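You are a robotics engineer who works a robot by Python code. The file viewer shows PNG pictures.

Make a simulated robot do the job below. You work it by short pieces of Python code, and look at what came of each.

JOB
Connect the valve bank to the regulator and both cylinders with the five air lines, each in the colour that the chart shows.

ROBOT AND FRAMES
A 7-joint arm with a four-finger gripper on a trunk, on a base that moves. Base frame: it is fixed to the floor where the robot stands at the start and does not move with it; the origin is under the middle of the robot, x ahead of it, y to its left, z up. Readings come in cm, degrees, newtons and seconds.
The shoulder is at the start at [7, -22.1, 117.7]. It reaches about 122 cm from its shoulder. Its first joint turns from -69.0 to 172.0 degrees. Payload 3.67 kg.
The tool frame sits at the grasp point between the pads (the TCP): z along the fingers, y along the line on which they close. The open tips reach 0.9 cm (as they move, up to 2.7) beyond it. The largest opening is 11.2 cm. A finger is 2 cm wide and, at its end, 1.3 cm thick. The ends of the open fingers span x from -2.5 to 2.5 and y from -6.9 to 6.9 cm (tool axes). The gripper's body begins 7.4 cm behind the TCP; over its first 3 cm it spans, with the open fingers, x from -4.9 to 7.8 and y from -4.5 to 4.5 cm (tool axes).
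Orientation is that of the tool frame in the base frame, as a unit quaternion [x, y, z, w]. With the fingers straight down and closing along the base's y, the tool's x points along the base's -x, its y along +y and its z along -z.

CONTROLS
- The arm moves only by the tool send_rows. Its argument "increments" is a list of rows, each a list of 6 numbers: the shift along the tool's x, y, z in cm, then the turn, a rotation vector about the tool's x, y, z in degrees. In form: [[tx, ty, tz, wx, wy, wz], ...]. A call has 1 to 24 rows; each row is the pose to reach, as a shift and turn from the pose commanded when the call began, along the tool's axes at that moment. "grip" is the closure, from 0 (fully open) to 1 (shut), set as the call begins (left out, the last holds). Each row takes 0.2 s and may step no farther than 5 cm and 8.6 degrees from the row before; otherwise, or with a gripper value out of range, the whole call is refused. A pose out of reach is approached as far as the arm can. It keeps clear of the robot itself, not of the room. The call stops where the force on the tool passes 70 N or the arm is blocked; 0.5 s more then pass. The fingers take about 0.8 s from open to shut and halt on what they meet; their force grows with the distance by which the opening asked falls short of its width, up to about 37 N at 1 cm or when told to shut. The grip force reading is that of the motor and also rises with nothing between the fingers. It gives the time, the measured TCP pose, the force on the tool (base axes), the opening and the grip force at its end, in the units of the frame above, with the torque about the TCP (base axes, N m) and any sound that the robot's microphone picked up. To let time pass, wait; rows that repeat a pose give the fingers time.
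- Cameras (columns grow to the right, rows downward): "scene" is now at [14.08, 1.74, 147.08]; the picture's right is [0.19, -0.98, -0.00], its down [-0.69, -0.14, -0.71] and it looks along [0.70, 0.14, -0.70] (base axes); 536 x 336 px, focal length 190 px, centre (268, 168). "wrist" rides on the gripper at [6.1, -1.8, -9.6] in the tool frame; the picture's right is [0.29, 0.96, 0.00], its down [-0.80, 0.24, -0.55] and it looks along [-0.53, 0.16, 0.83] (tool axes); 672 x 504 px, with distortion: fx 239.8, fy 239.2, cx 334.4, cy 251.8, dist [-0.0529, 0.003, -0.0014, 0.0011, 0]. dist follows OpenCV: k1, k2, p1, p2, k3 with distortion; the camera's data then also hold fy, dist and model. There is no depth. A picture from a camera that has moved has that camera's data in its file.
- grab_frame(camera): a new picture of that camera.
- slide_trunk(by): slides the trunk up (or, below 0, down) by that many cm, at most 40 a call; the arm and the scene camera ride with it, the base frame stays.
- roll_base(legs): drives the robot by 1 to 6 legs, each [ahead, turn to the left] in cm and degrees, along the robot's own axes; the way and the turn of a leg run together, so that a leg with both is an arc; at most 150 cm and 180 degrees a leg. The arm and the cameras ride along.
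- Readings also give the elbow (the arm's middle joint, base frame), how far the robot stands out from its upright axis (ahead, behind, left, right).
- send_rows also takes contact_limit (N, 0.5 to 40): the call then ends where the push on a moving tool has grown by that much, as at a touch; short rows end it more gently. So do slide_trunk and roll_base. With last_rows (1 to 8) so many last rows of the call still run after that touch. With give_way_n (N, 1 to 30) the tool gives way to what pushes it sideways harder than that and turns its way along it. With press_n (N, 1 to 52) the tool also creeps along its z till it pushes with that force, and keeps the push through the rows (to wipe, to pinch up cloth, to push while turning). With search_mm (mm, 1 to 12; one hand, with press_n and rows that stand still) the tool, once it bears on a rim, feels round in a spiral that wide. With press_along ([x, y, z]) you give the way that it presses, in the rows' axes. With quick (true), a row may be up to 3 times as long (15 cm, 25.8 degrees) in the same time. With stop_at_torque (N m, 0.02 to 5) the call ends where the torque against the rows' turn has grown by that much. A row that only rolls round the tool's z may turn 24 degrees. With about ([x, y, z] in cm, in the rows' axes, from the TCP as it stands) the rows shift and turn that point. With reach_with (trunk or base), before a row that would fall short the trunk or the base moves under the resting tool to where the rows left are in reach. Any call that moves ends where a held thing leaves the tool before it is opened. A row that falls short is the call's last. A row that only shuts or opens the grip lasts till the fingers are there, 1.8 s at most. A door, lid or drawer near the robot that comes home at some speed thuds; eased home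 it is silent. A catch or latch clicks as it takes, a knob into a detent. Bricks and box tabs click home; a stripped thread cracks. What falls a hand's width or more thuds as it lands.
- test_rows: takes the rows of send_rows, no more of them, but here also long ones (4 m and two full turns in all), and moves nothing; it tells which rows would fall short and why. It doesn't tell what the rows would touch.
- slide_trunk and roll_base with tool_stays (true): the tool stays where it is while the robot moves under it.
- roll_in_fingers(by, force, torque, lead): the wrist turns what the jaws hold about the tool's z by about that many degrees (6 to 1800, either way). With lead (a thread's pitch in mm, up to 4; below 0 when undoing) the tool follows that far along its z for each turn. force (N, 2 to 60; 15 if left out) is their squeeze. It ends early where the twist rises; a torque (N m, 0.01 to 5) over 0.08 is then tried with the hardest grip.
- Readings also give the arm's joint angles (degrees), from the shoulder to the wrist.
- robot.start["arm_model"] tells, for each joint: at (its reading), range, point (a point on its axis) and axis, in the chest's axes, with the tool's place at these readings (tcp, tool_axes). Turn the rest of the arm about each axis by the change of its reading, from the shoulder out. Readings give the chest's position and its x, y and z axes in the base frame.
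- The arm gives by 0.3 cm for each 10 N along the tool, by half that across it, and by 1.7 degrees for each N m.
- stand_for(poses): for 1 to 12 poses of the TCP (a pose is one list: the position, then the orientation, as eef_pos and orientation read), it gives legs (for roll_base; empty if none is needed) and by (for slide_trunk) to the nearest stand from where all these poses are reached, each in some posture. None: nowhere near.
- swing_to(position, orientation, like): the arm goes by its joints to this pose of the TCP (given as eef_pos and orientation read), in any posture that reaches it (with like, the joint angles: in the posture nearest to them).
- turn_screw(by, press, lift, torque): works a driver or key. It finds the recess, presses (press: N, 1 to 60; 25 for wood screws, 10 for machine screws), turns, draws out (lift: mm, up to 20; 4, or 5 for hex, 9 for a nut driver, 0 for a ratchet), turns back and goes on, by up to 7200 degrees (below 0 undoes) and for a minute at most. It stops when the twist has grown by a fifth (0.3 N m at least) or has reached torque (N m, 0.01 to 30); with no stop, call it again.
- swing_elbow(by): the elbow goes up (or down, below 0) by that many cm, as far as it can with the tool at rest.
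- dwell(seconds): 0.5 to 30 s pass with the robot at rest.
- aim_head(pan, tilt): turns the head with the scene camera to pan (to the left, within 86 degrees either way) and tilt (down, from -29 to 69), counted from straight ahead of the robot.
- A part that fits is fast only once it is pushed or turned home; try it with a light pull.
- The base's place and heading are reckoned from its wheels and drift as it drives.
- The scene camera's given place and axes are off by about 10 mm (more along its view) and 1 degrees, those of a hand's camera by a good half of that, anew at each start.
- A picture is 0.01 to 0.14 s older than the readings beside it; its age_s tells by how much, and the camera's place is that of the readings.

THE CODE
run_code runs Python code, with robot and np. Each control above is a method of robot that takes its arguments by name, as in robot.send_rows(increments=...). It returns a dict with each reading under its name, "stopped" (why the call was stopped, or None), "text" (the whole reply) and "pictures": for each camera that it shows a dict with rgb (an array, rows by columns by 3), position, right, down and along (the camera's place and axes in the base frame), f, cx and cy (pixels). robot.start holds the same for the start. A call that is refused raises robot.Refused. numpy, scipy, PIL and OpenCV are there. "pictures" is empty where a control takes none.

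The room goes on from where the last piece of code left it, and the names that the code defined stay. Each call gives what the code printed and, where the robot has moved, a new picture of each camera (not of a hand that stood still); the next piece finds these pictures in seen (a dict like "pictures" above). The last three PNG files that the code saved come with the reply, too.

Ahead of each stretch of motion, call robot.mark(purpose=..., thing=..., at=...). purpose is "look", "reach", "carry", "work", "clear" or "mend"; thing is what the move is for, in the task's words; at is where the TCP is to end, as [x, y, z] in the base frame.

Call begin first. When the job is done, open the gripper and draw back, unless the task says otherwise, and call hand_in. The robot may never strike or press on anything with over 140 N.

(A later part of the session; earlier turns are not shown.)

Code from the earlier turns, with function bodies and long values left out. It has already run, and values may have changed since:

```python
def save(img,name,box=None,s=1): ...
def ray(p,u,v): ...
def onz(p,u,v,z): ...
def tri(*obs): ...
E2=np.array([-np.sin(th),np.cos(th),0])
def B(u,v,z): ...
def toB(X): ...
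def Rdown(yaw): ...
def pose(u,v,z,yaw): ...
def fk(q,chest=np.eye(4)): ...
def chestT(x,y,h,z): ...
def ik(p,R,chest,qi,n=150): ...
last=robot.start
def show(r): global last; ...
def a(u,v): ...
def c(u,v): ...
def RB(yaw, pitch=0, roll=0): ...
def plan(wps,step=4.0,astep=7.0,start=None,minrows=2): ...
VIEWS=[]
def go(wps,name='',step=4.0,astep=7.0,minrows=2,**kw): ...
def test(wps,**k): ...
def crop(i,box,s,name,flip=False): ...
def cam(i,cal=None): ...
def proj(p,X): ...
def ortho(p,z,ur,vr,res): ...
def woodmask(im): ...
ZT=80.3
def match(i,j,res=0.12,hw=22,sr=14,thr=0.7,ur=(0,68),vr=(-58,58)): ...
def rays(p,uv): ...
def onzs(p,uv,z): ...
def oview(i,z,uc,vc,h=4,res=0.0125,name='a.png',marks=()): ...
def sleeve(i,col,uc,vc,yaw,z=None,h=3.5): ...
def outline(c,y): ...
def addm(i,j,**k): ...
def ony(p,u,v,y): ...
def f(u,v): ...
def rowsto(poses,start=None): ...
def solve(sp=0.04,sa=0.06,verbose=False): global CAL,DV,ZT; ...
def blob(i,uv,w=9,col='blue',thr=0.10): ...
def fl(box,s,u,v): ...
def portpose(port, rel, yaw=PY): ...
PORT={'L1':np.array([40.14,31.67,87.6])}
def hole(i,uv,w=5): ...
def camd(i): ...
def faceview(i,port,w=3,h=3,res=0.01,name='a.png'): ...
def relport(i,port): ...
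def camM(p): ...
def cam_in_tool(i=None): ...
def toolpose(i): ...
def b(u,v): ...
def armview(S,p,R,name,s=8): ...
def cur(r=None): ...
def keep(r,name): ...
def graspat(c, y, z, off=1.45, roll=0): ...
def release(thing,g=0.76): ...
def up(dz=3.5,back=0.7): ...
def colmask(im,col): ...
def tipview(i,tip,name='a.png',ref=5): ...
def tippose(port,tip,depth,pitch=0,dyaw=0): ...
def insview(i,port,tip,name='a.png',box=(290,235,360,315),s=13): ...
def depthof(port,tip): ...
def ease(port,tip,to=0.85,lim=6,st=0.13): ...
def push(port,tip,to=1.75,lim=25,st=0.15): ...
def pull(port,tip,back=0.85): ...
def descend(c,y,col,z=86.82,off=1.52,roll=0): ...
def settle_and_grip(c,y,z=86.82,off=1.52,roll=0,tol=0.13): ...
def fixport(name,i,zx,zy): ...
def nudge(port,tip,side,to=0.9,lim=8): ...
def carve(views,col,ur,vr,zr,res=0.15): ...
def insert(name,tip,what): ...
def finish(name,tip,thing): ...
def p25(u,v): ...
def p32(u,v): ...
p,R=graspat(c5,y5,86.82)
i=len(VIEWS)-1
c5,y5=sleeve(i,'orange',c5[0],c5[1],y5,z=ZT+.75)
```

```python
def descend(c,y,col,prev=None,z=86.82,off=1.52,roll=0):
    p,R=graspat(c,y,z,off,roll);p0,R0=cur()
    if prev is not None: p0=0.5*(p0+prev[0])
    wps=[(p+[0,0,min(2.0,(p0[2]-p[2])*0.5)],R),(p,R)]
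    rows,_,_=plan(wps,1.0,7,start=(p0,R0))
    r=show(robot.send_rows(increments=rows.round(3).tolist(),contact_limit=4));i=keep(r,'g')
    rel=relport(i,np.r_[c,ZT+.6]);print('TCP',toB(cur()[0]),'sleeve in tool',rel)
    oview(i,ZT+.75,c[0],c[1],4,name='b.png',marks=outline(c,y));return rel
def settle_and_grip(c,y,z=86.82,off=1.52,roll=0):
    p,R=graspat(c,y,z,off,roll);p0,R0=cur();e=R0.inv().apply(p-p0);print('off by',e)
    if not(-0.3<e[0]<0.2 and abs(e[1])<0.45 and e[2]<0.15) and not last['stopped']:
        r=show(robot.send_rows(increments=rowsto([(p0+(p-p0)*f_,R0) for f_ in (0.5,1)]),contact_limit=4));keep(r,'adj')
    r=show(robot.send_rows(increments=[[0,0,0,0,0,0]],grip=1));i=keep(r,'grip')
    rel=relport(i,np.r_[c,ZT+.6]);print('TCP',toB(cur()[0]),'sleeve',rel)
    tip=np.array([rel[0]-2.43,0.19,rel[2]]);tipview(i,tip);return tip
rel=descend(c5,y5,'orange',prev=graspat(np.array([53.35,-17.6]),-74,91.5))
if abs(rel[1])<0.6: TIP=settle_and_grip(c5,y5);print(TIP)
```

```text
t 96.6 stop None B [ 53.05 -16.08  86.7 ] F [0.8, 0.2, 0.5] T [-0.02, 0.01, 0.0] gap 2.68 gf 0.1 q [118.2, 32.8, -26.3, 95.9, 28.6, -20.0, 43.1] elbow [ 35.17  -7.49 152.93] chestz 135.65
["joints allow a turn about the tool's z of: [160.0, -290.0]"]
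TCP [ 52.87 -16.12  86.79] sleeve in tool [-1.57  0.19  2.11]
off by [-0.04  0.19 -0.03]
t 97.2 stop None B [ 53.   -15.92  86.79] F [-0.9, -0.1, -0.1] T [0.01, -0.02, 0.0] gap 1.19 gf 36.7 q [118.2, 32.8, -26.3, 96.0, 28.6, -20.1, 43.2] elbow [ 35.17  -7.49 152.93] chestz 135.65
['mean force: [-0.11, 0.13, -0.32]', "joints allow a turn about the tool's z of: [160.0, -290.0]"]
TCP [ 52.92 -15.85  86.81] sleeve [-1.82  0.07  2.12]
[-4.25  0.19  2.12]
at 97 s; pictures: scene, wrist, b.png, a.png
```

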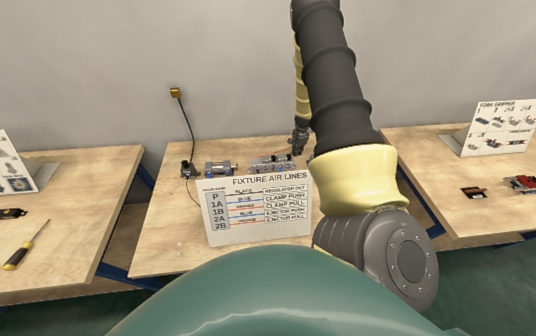

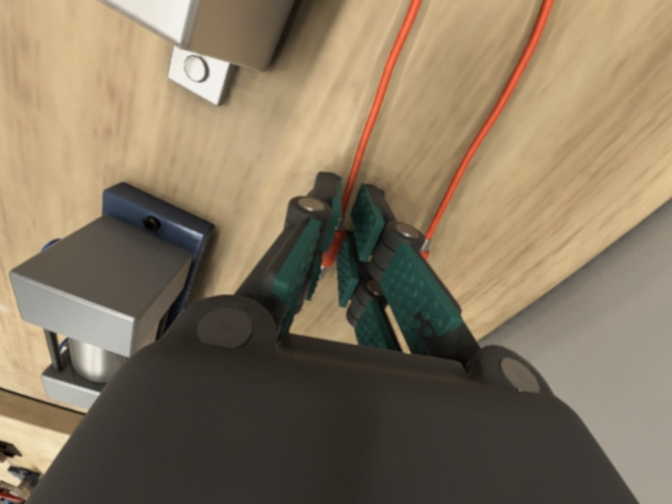

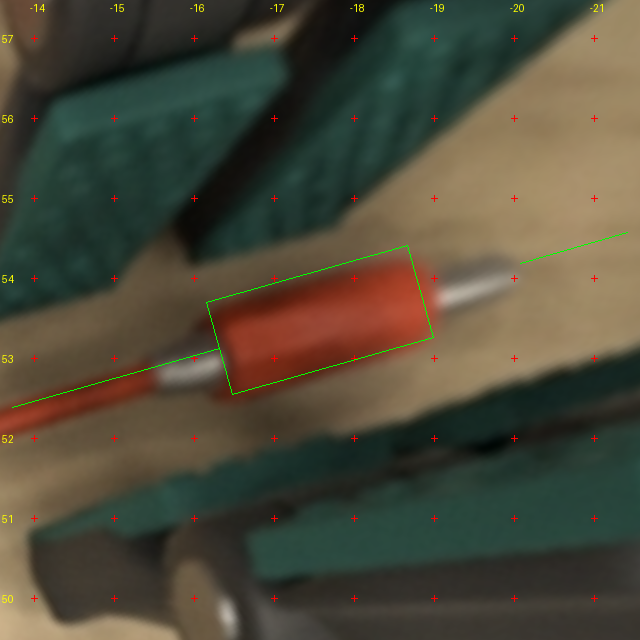

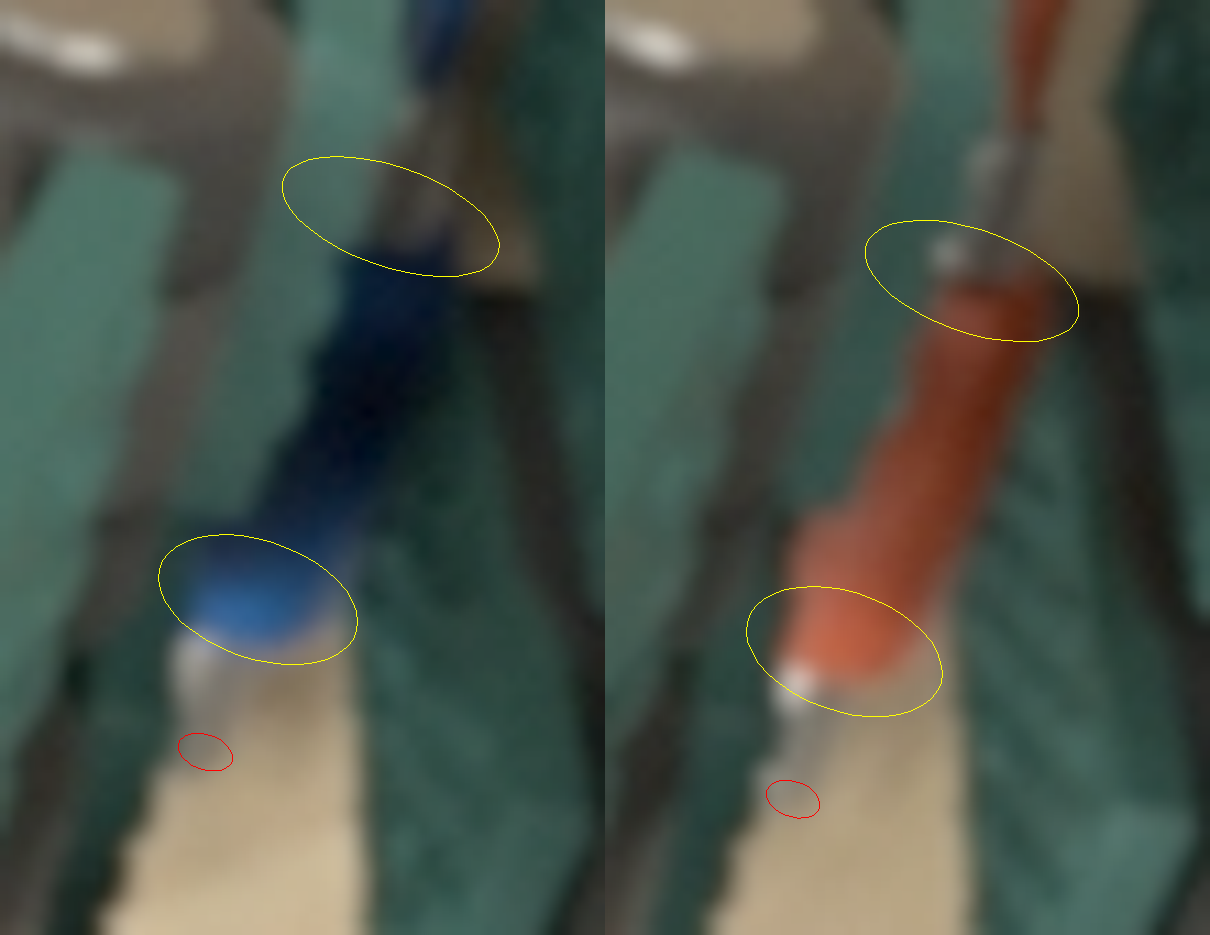

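```python
BIAS=np.array([0,-0.15,-0.06])
TIP=np.array([-4.1,0.19,2.1])+BIAS
robot.mark(purpose='carry',thing='orange air line to valve bank 2B',at=tippose(PORT['2B'],TIP,1.15)[0].tolist())
r=go([(B(52.5,-15,93),RB(-72)),(B(48,-12,104),RB(-55)),(B(35,-10,104),RB(-35)),(B(32,-9.5,95),RB(-12)),tippose(PORT['2B'],TIP,-1.2)],'2Bb',step=3.5,astep=6.5)
i=len(VIEWS)-1;addm(15,i,thr=0.8,res=0.06,ur=(22,42),vr=(-35,15));addm(16,i,thr=0.8,res=0.06,ur=(22,42),vr=(-35,15));solve(0.04,0.07);CT=cam_in_tool();insview(i,PORT['2B'],TIP)
tipview(i,TIP-BIAS,'b.png',ref=i-1)
```

```text
t 101.1 stop None B [35.13 -9.06 90.08] F [-0.1, 0.1, -0.2] T [0.03, 0.02, 0.01] gap 1.19 gf 36.6 q [128.7, 31.4, -23.2, 123.1, -6.0, 0.8, 2.6] elbow [ 32.36  -8.68 160.35] chestz 135.65
["joints allow a turn about the tool's z of: [270.0, -270.0]"]
  rows 17 err [-0.04 -0.1  -0.06] [ 0.36 -0.06 -0.13] view 45
(15, 45) 114
(16, 45) 98
CAL [-0.17  0.38 -0.57 -0.52 -0.04  0.38] ZT 84.072 sd [0.04 0.04 0.04 0.03 0.03 0.04 0.03] n 1500 rms px 0.144
tip - port: depth -1.31 left -0.14 up -0.13
at 101 s; pictures: scene, wrist, a.png, b.png
```

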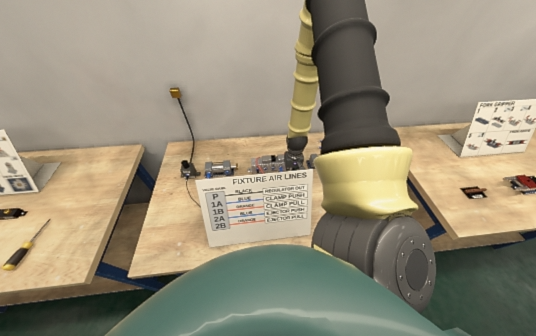

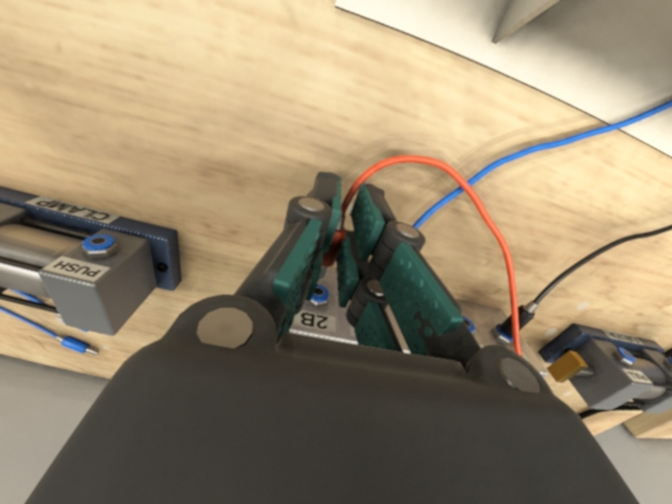

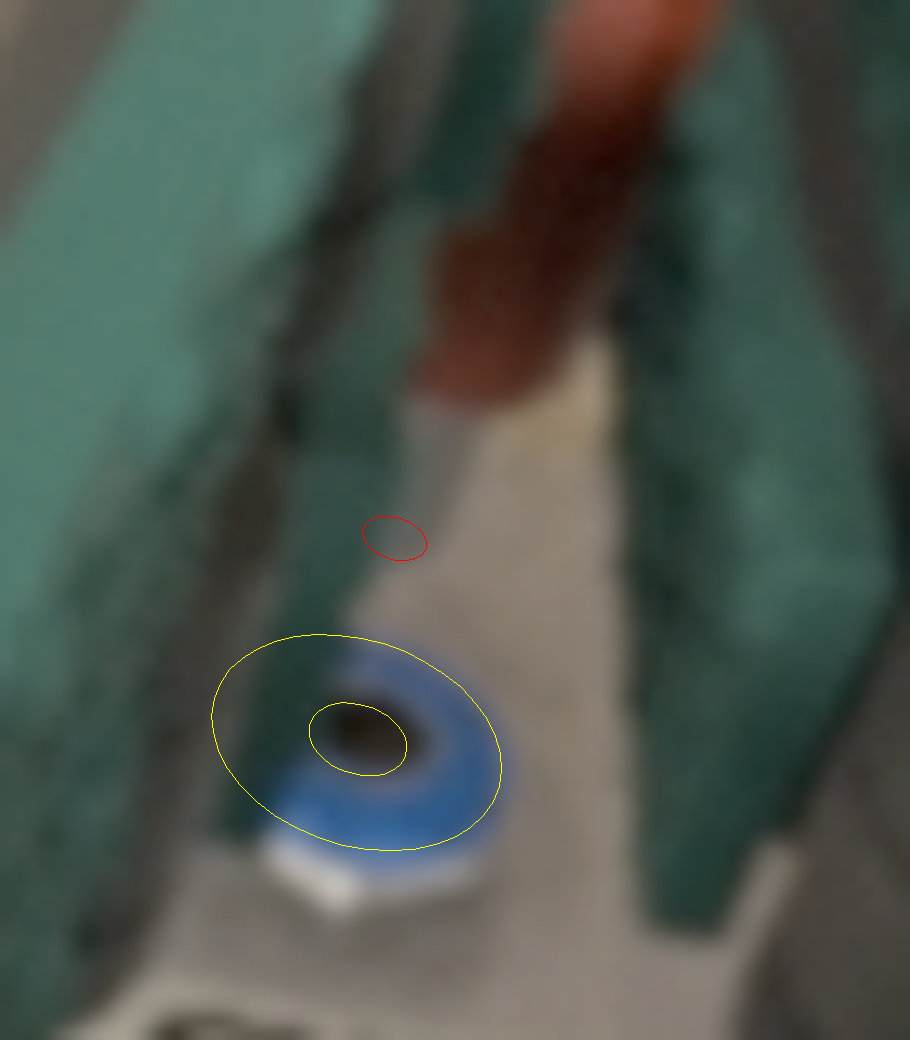

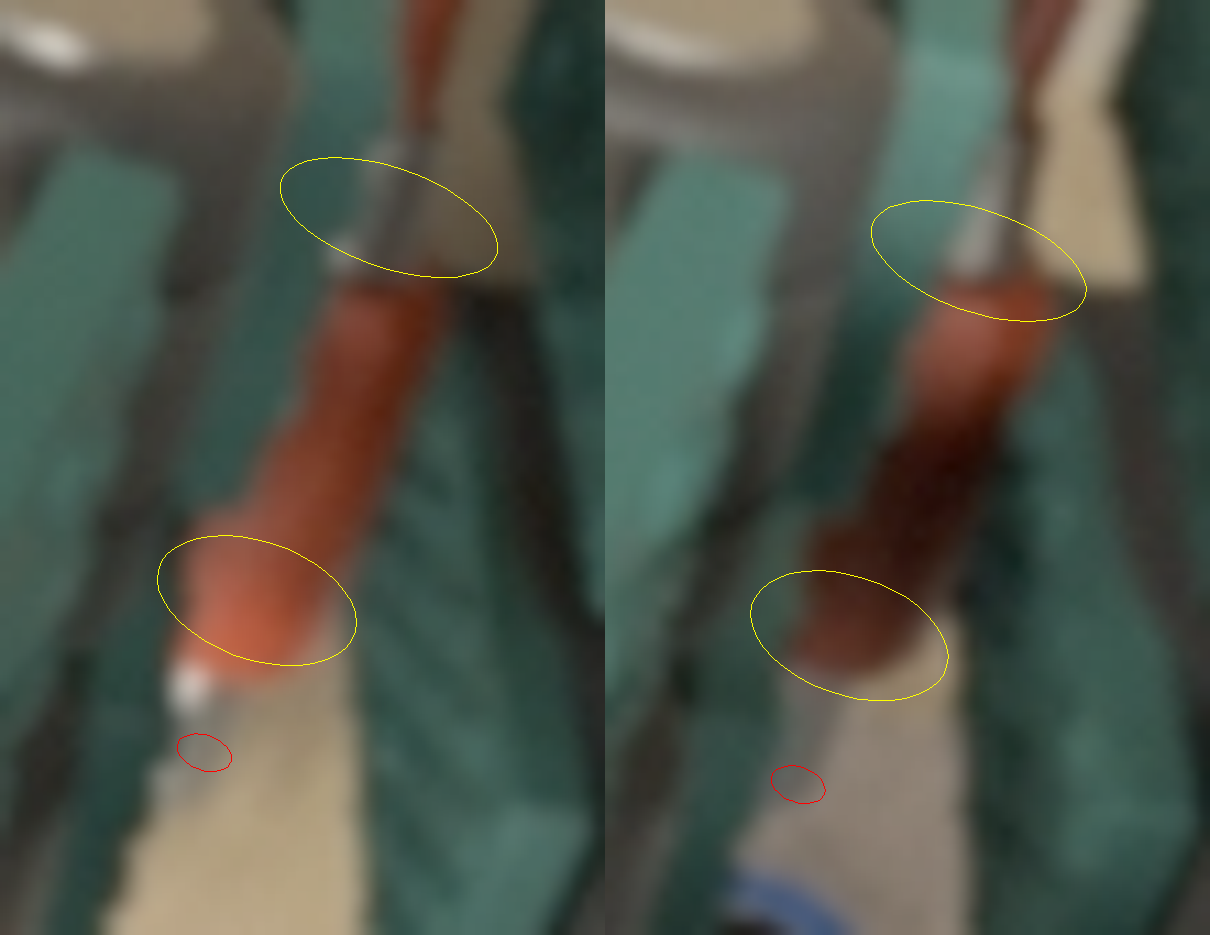

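```python
def connect(name,tip,thing):
    port=PORT[name];robot.mark(purpose='work',thing='push '+thing,at=tippose(port,tip,1.15)[0].tolist())
    r=ease(port,tip,st=0.16,lim=7,to=1.0)
    d=depthof(port,tip);F=np.array(r['wrist_force']);lat=np.hypot(F@E2,F[2])
    if d<0.28 and lat<1.8: print('on the rim?');return False
    if not r['stopped']: print('no stop');return False
    return finish(name,tip,thing)
fixport('2B',45,375,731)
print(connect('2B',TIP,'orange air line in 2B'))
```

```text
[40.49 -8.82 88.1 ] -> [40.4  -8.75 88.1 ]
t 104.1 stop stopped in row 12: the force on the tool changed by as much as was asked; the commanded pose now lies on the row's line, as far along as the tool got B [36.52 -8.96 90.14] F [-0.6, -0.1, 0.1] T [0.01, -0.01, 0.01] gap 1.19 gf 36.9 q [128.7, 31.4, -22.9, 121.4, -5.8, -0.9, 2.7] elbow [ 32.09  -8.37 160.38] chestz 135.65
["joints allow a turn about the tool's z of: [340.0, -330.0]", "stopped in row 12: the force on the tool changed by as much as was asked; the commanded pose now lies on the row's line, as far along as the tool got"]
tip - port: depth 0.25 left 0.03 up -0.04
on the rim?
False
at 104 s; pictures: scene, wrist, a.png
```

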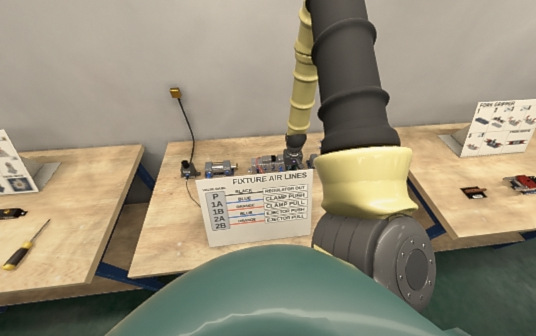

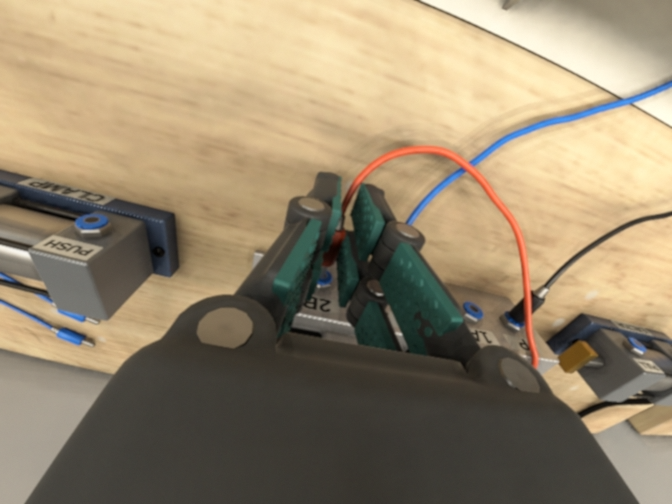

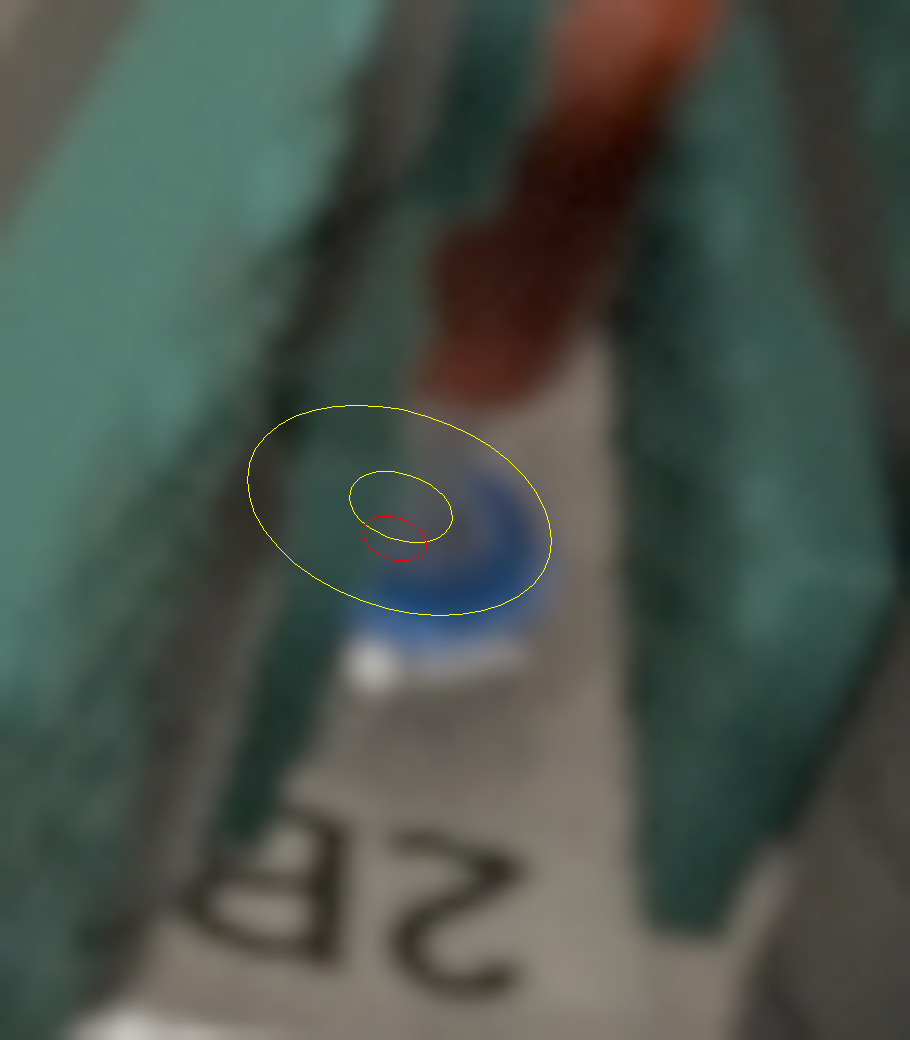

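```python
print(finish('2B',TIP,'orange air line in 2B'))
```

```text
t 106.6 stop None B [37.61 -8.79 90.22] F [-8.2, -2.8, 0.3] T [-0.05, 0.19, 0.0] gap 1.19 gf 36.8 q [128.4, 31.5, -22.6, 119.5, -5.8, -3.1, 2.7] elbow [ 31.89  -8.53 160.35] chestz 135.7
["joints allow a turn about the tool's z of: [250.0, -240.0]", 'heard: snap']
tip - port: depth 1.43 left 0.03 up -0.02
t 107.5 stop None B [37.58 -8.79 90.17] F [9.3, 1.8, -3.7] T [-0.02, -0.02, -0.05] gap 1.19 gf 36.4 q [128.6, 31.4, -22.8, 120.3, -5.7, -1.5, 2.7] elbow [ 31.99  -8.34 160.26] chestz 135.67
["joints allow a turn about the tool's z of: [250.0, -250.0]"]
pull 9.4 N depth 1.36
t 109.1 stop None B [37.72 -8.87 90.13] F [0.4, -1.2, 0.2] T [-0.01, 0.0, -0.03] gap 2.68 gf 0.0 q [128.5, 31.5, -22.6, 120.0, -5.8, -1.8, 2.6] elbow [ 32.05  -8.49 159.9 ] chestz 135.71
['mean force: [-0.59, 0.25, 0.53]', "joints allow a turn about the tool's z of: [250.0, -250.0]"]
True
at 109 s; pictures: scene, wrist, a.png, b.png
```

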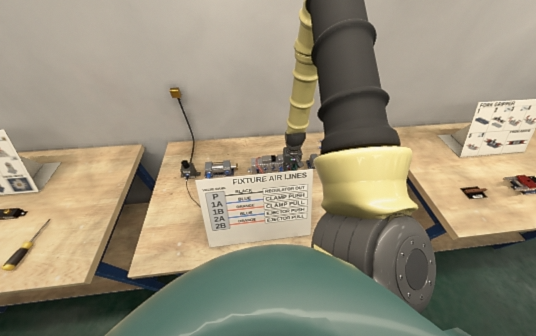

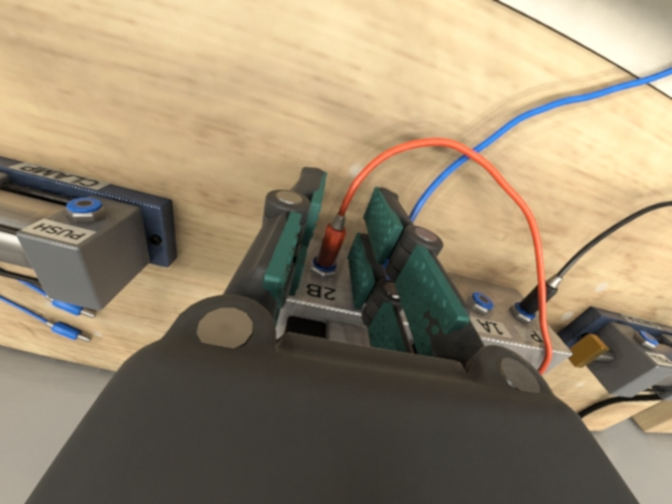

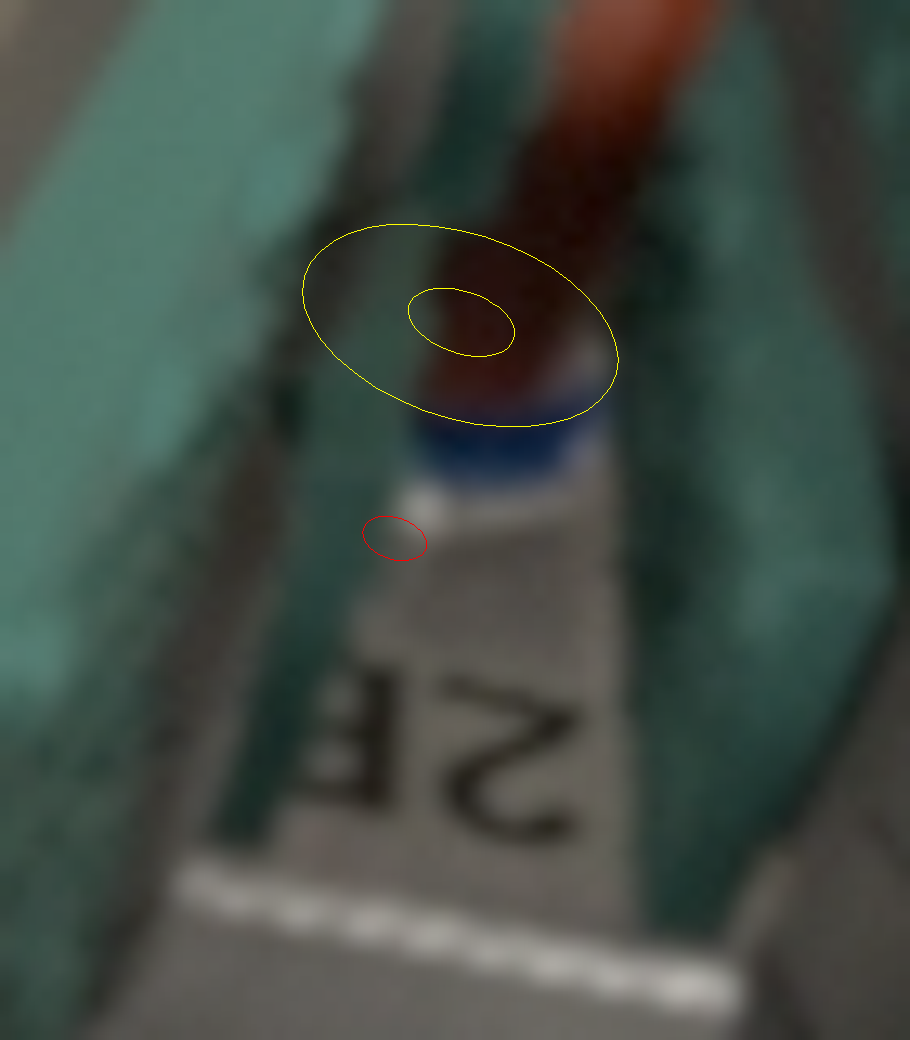

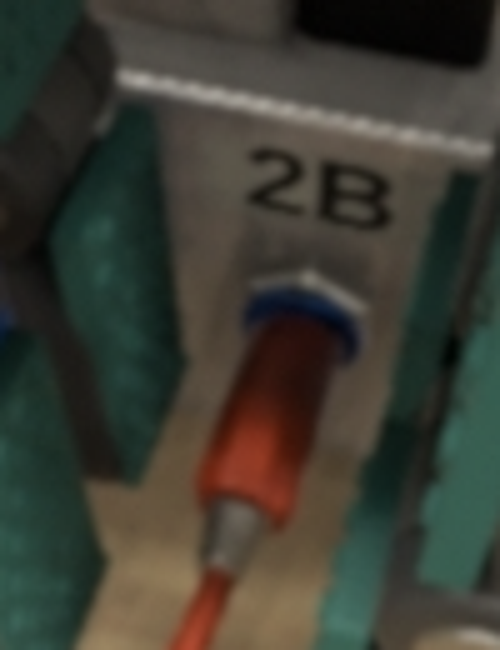

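```python
c6=np.array([58.3,-13.5]);y6=-74
robot.mark(purpose='reach',thing='rear orange air line, free plug',at=graspat(c6,y6,86.8)[0].tolist())
PRE=graspat(c6,y6,94)
r=go([up(5,0.7),(B(39.5,-10,100.5),RB(-15)),(B(52,-11.5,100.5),RB(-58)),PRE],'pre6',step=4)
i=len(VIEWS)-1
oview(i,ZT+.7,56,-8,13,0.03)
```

```text
t 112.4 stop None B [ 57.31 -12.46  94.1 ] F [-0.6, 0.0, 0.4] T [-0.01, 0.01, 0.06] gap 2.68 gf 0.1 q [121.4, 25.9, -30.1, 93.3, 28.9, -28.8, 47.6] elbow [ 33.75  -2.59 157.22] chestz 135.71
["joints allow a turn about the tool's z of: [150.0, -290.0]"]
  rows 14 err [-0.47 -0.51  0.1 ] [0.17 0.3  0.25] view 50
at 112 s; pictures: scene, wrist, a.png
```

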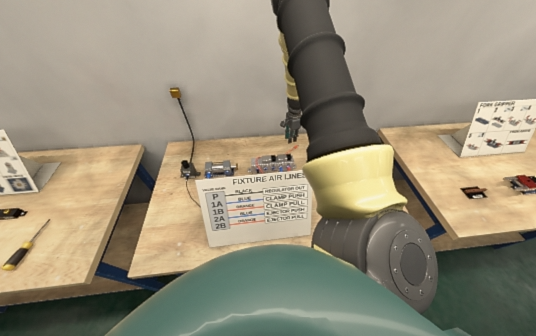

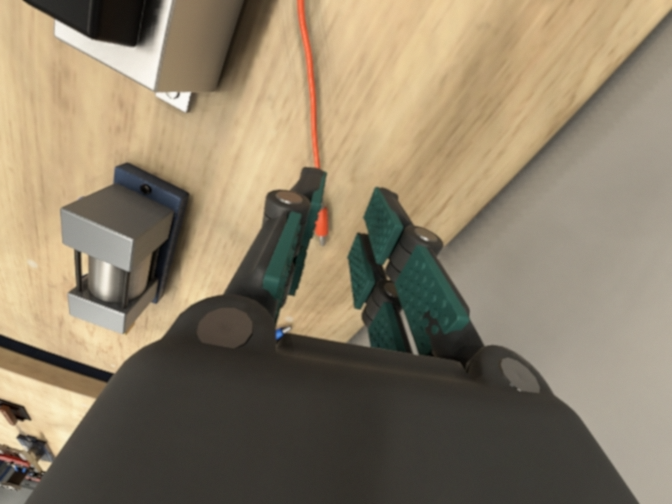

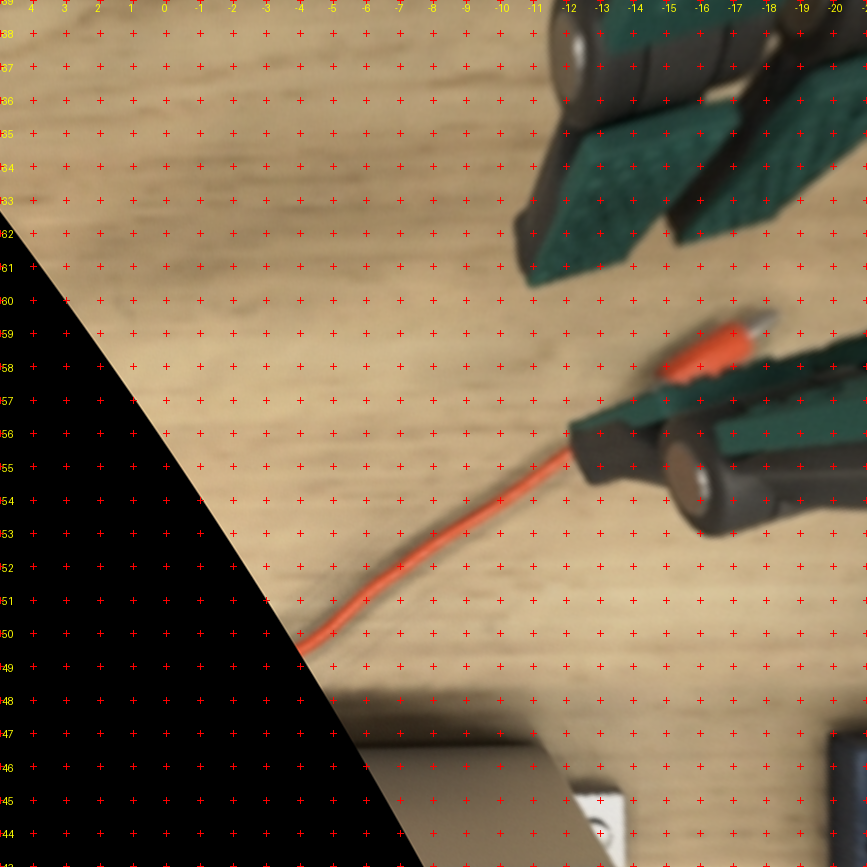

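```python
c6=np.array([58.2,-16.2]);y6=-57
def descend(c,y,col,prev=None,z=86.82,off=1.48,roll=0):
    p,R=graspat(c,y,z,off,roll);p0,R0=cur()
    if prev is not None: p0=0.6*p0+0.4*prev[0]
    wps=[(p+[0,0,min(2.2,(p0[2]-p[2])*0.5)],R),(p,R)]
    rows,_,_=plan(wps,1.2,7,start=(p0,R0))
    r=show(robot.send_rows(increments=rows.round(3).tolist(),contact_limit=4));i=keep(r,'g')
    c,y=sleeve(i,col,c[0],c[1],y,z=ZT+.85)
    rel=relport(i,np.r_[c,ZT+.6]);print('TCP',toB(cur()[0]),'sleeve in tool',rel)
    oview(i,ZT+.85,c[0],c[1],4,name='b.png',marks=outline(c,y));return c,y,rel
c6,y6n,rel=descend(c6,y6,'orange',prev=PRE)
if abs(rel[1])<0.6 and abs(y6n-y6)<7: TIP=settle_and_grip(c6,y6,off=1.48);print(TIP)
```

```text
t 116.0 stop None B [ 57.26 -15.03  86.98] F [0.0, -0.2, 0.3] T [-0.01, 0.01, 0.01] gap 2.68 gf 0.0 q [116.4, 33.2, -24.3, 89.6, 21.8, -24.1, 33.4] elbow [ 36.07  -7.49 151.58] chestz 135.7
["joints allow a turn about the tool's z of: [170.0, -270.0]"]
sleeve [ 57.93 -16.29] yaw -56.2 len 2.78 wid 1.15
TCP [ 57.03 -15.13  86.91] sleeve in tool [-1.47  0.12  2.23]
off by [0.02 0.13 0.09]
t 116.6 stop None B [ 57.3  -15.06  87.02] F [0.5, 0.0, -0.1] T [0.01, 0.03, 0.0] gap 1.18 gf 36.7 q [116.4, 33.2, -24.4, 89.5, 21.8, -24.2, 33.4] elbow [ 35.93  -7.47 151.59] chestz 135.7
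['mean force: [0.05, 0.11, -0.27]', "joints allow a turn about the tool's z of: [170.0, -270.0]"]
TCP [ 57.2  -15.12  86.98] sleeve [-1.39 -0.03  2.3 ]
[-3.82  0.19  2.3 ]
at 117 s; pictures: scene, wrist, b.png, a.png
```

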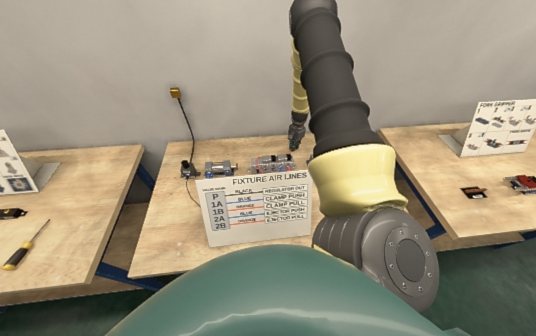

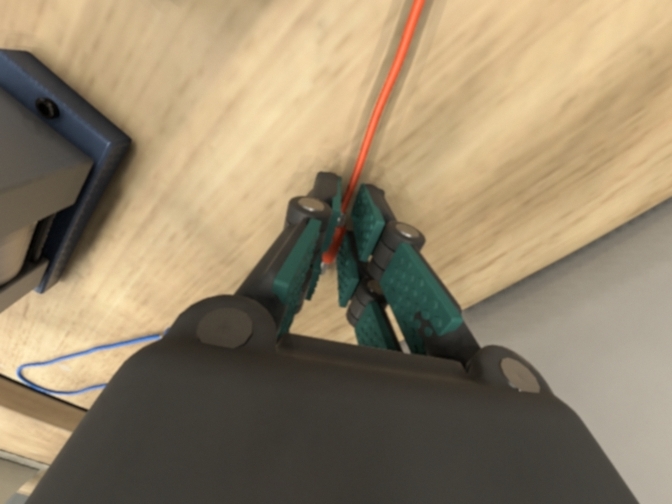

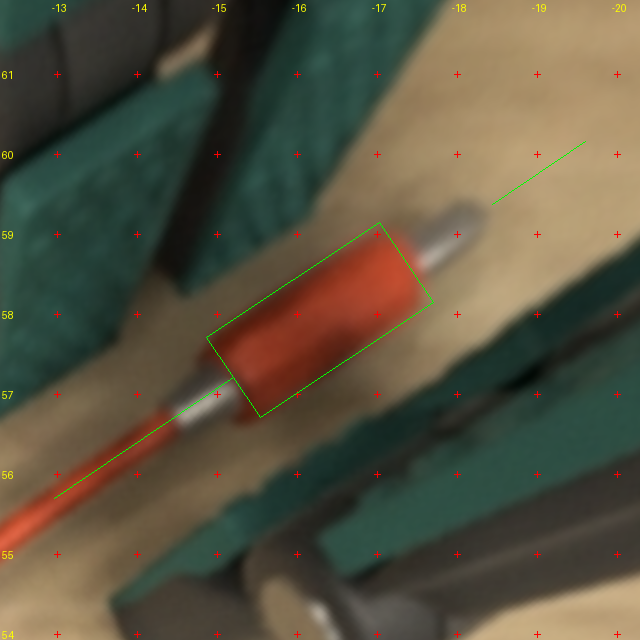

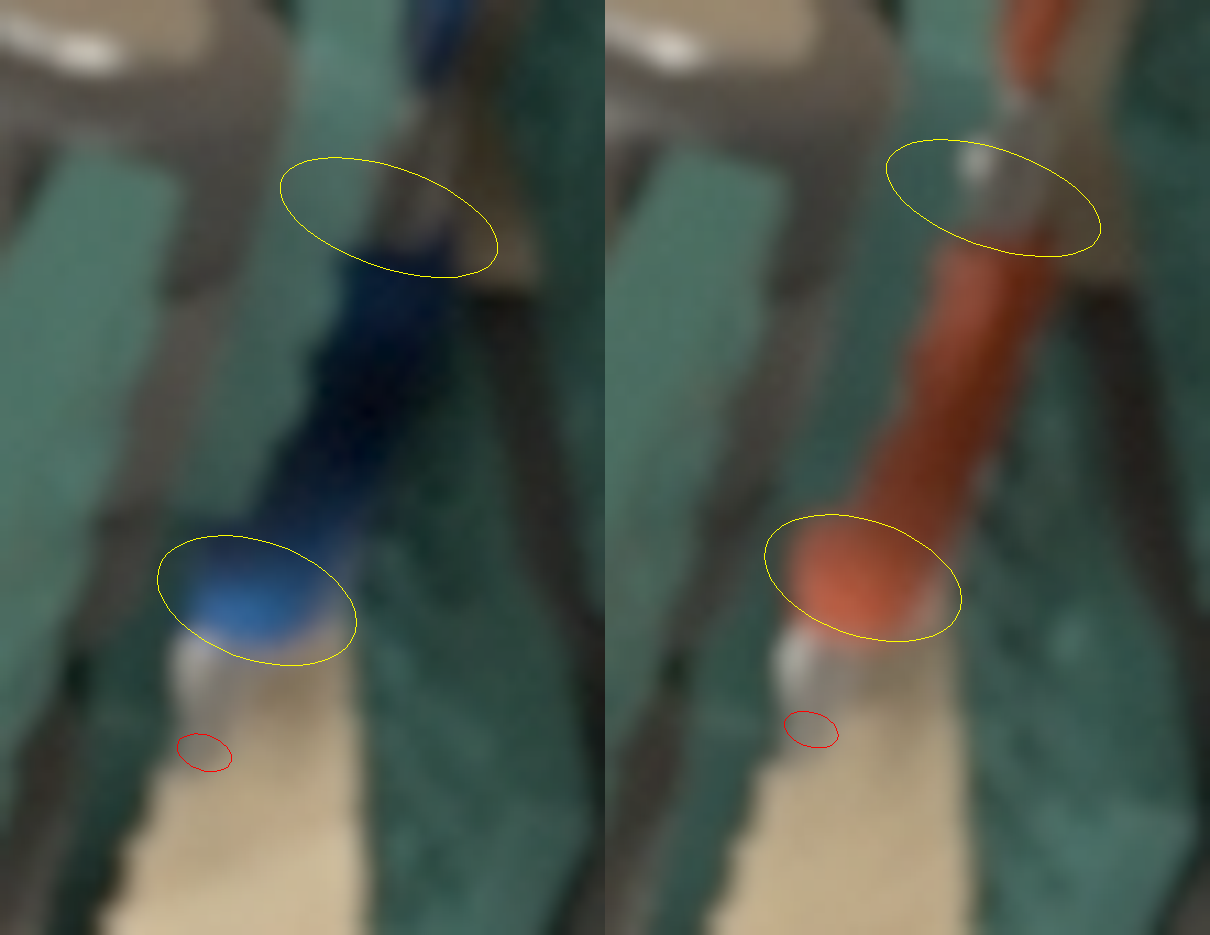

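```python
i=len(VIEWS)-1
for k in (42,43,50,51): addm(k,i,thr=0.8,res=0.06,ur=(44,68),vr=(-35,10))
addm(42,43,thr=0.8,res=0.06,ur=(44,68),vr=(-35,10));addm(43,44,thr=0.8,res=0.06,ur=(44,68),vr=(-35,10))
solve(0.04,0.07);CT=cam_in_tool();print(toB(toolpose(i)[0]),toB(toolpose(44)[0]))
zt=toB(toolpose(i)[0])[2]-(ZT+.6)
TIP=onz(CT,322.3,272.2,zt);print(TIP);TIP[1]=0.19;TIP=TIP+BIAS
robot.mark(purpose='carry',thing='orange air line to EJECTOR PULL',at=tippose(PORT['L2'],TIP,1.15)[0].tolist())
r=go([(B(56,-13,94),RB(-54)),(B(50,-2,109),RB(-30)),(B(40,12,117),RB(8)),(B(33,19,117),RB(25))],'carry6',step=3.5,astep=6.5)
```

```text
(42, 52) 45
(43, 52) 30
(50, 52) 77
(51, 52) 100
(42, 43) 43
(43, 44) 47
CAL [-0.17  0.41 -0.55 -0.52 -0.05  0.38] ZT 84.073 sd [0.04 0.04 0.04 0.03 0.03 0.04 0.03] n 1842 rms px 0.151
[ 57.18 -15.1   86.97] [ 52.89 -15.98  86.81]
[-3.98  0.17  2.3 ]
t 120.8 stop None B [ 33.05  19.06 116.72] F [0.0, 0.2, -0.5] T [0.04, 0.03, 0.01] gap 1.18 gf 36.9 q [151.8, 3.5, -5.9, 123.8, -1.1, -27.8, 5.5] elbow [ 10.52   6.6  179.57] chestz 135.7
["joints allow a turn about the tool's z of: [90.0, -240.0]"]
  rows 18 err [ 0.03  0.07 -0.28] [0.21 0.08 0.14] view 53
at 121 s; pictures: scene, wrist
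```

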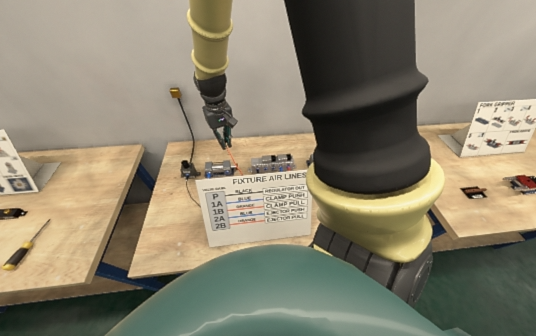

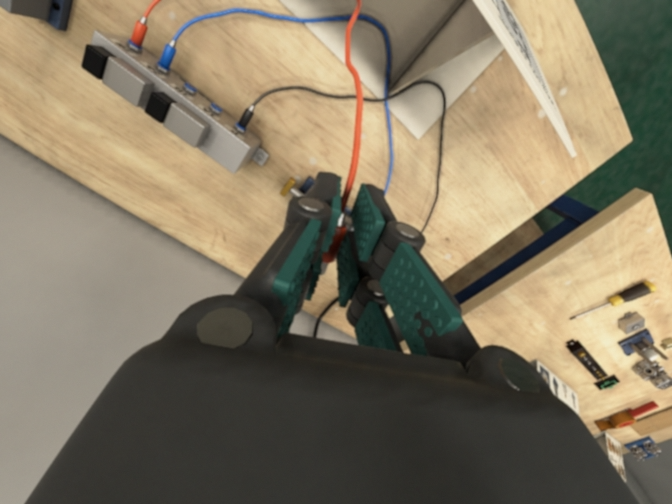

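```python
r=go([(B(33.3,21,102),RB(16)),(B(33.8,22.3,93.5),RB(4)),tippose(PORT['L2'],TIP,-1.2)],'L2b',step=3.5,astep=6.5)
i=len(VIEWS)-1;addm(7,i,thr=0.8,res=0.06,ur=(22,42),vr=(0,45));addm(37,i,thr=0.8,res=0.06,ur=(22,42),vr=(0,45));solve(0.04,0.07);CT=cam_in_tool();insview(i,PORT['L2'],TIP)
tipview(i,TIP-BIAS,'b.png',ref=52)
```

```text
t 123.0 stop None B [34.59 22.82 90.29] F [-0.5, 0.1, -0.1] T [0.03, -0.02, 0.0] gap 1.18 gf 36.7 q [121.1, 2.2, -3.5, 113.2, 11.7, -7.9, 19.4] elbow [ 25.11  18.62 159.42] chestz 135.61
["joints allow a turn about the tool's z of: [210.0, -270.0]"]
  rows 9 err [-0.14  0.21 -0.05] [ 0.05 -0.34 -0.36] view 54
(7, 54) 50
(37, 54) 21
CAL [-0.16  0.4  -0.55 -0.53 -0.04  0.38] ZT 84.073 sd [0.04 0.04 0.04 0.03 0.03 0.04 0.03] n 1913 rms px 0.156
tip - port: depth -1.30 left 0.27 up -0.11
at 123 s; pictures: scene, wrist, a.png, b.png
```

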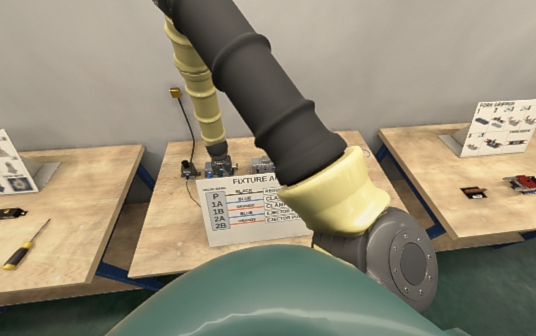

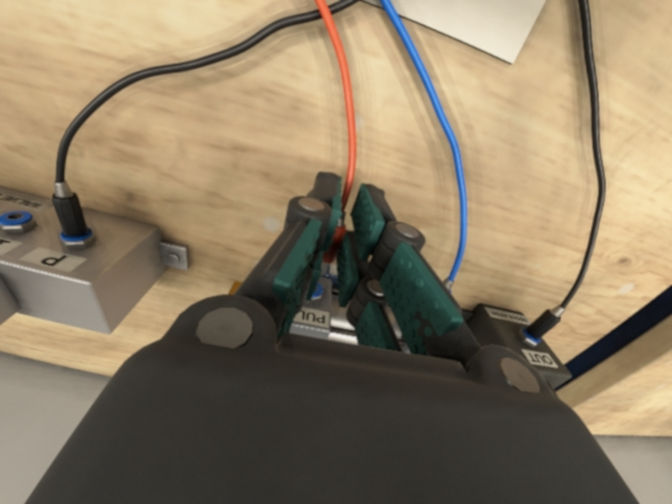

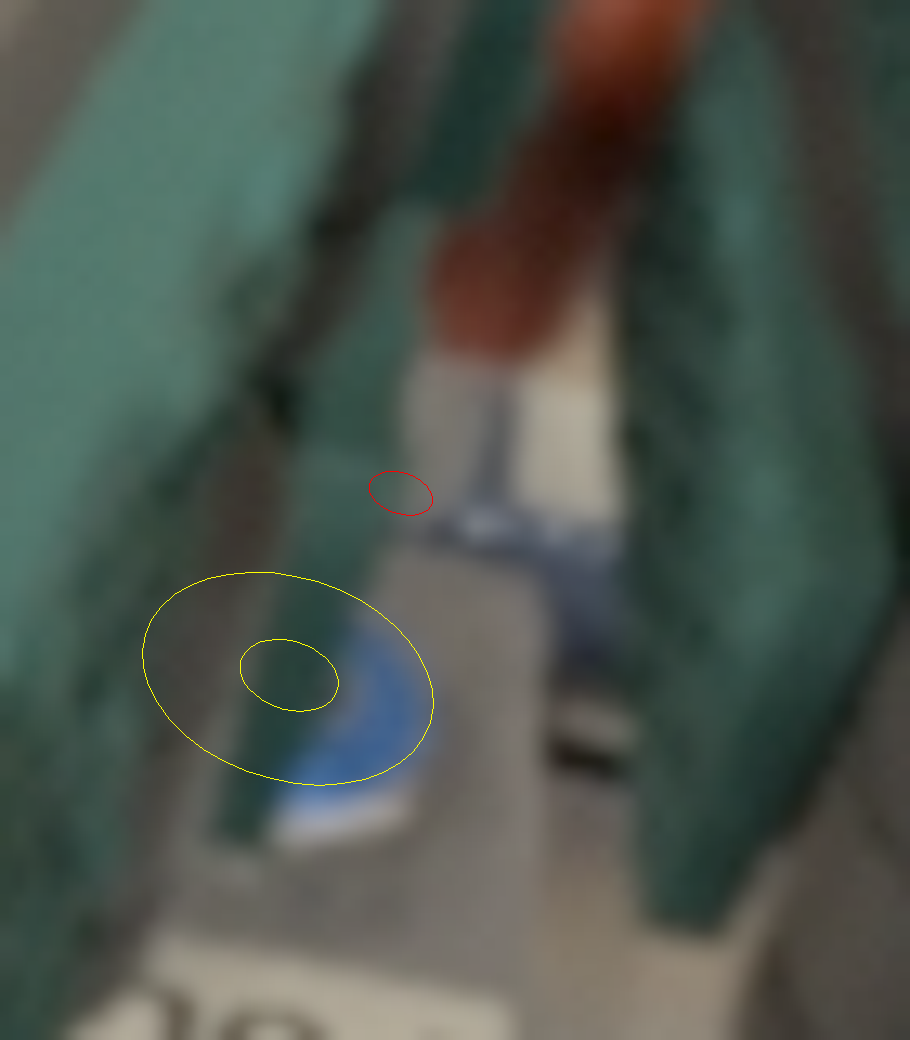

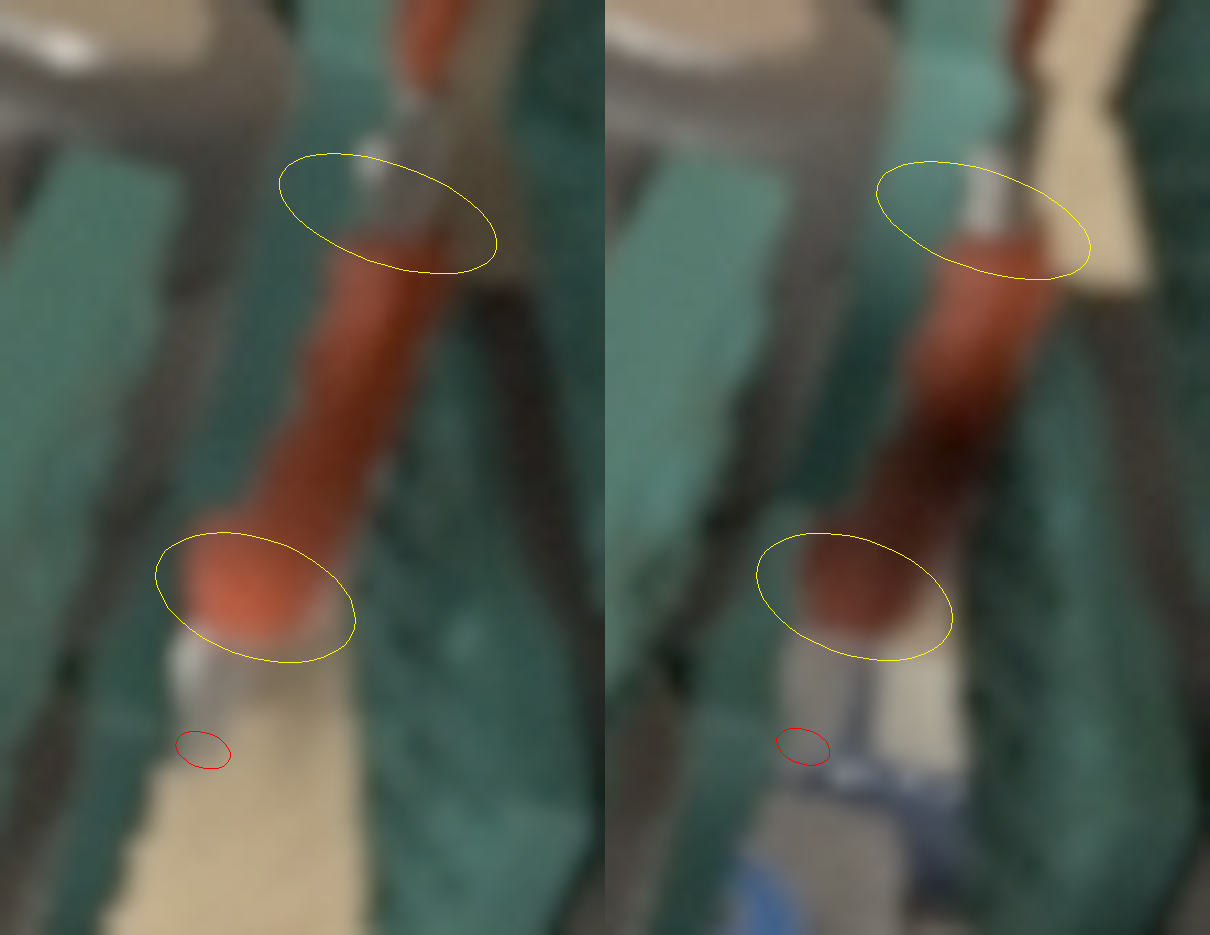

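```python
def connect(name,tip,thing):
    port=PORT[name];robot.mark(purpose='work',thing='push '+thing,at=tippose(port,tip,1.15)[0].tolist())
    r=ease(port,tip,st=0.16,lim=7,to=1.1)
    d=depthof(port,tip);F=np.array(r['wrist_force']);lat=np.hypot(F@E2,F[2])
    if d<0.22 and lat<1.8: print('on the rim?');return False
    if not r['stopped']: print('no stop');return False
    return finish(name,tip,thing)
print(connect('L2',TIP,'orange air line in EJECTOR PULL'))
```

```text
t 126.2 stop stopped in row 13: the force on the tool changed by as much as was asked; the commanded pose now lies on the row's line, as far along as the tool got B [36.09 22.58 90.38] F [-1.6, 0.7, -2.7] T [-0.03, 0.1, 0.07] gap 1.18 gf 36.2 q [120.9, 3.1, -4.1, 111.5, 11.2, -9.6, 18.8] elbow [ 25.45  18.02 159.28] chestz 135.74
["joints allow a turn about the tool's z of: [210.0, -260.0]", "stopped in row 13: the force on the tool changed by as much as was asked; the commanded pose now lies on the row's line, as far along as the tool got"]
tip - port: depth 0.24 left 0.03 up 0.01
t 128.8 stop None B [37.23 22.6  90.21] F [-9.4, 0.4, -1.8] T [0.01, 0.31, 0.11] gap 1.18 gf 37.1 q [120.6, 3.8, -4.4, 109.9, 10.9, -11.3, 18.6] elbow [ 25.9   17.61 159.02] chestz 135.66
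["joints allow a turn about the tool's z of: [200.0, -260.0]", 'heard: snap']
tip - port: depth 1.41 left 0.05 up -0.04
t 129.7 stop None B [37.11 22.59 90.27] F [8.9, 4.8, -0.2] T [0.09, -0.14, 0.07] gap 1.18 gf 36.8 q [120.8, 3.2, -4.4, 110.7, 11.2, -9.6, 18.9] elbow [ 25.62  18.17 159.31] chestz 135.59
["joints allow a turn about the tool's z of: [210.0, -260.0]"]
pull 9.9 N depth 1.31
t 131.2 stop None B [37.16 22.57 90.24] F [0.5, -0.3, 0.4] T [0.01, -0.02, 0.02] gap 2.65 gf 0.1 q [120.6, 3.3, -4.5, 110.5, 11.2, -9.7, 18.8] elbow [ 25.61  17.59 158.93] chestz 135.65
['mean force: [-0.29, 0.12, 0.26]', "joints allow a turn about the tool's z of: [210.0, -260.0]"]
True
at 131 s; pictures: scene, wrist, a.png, b.png
```

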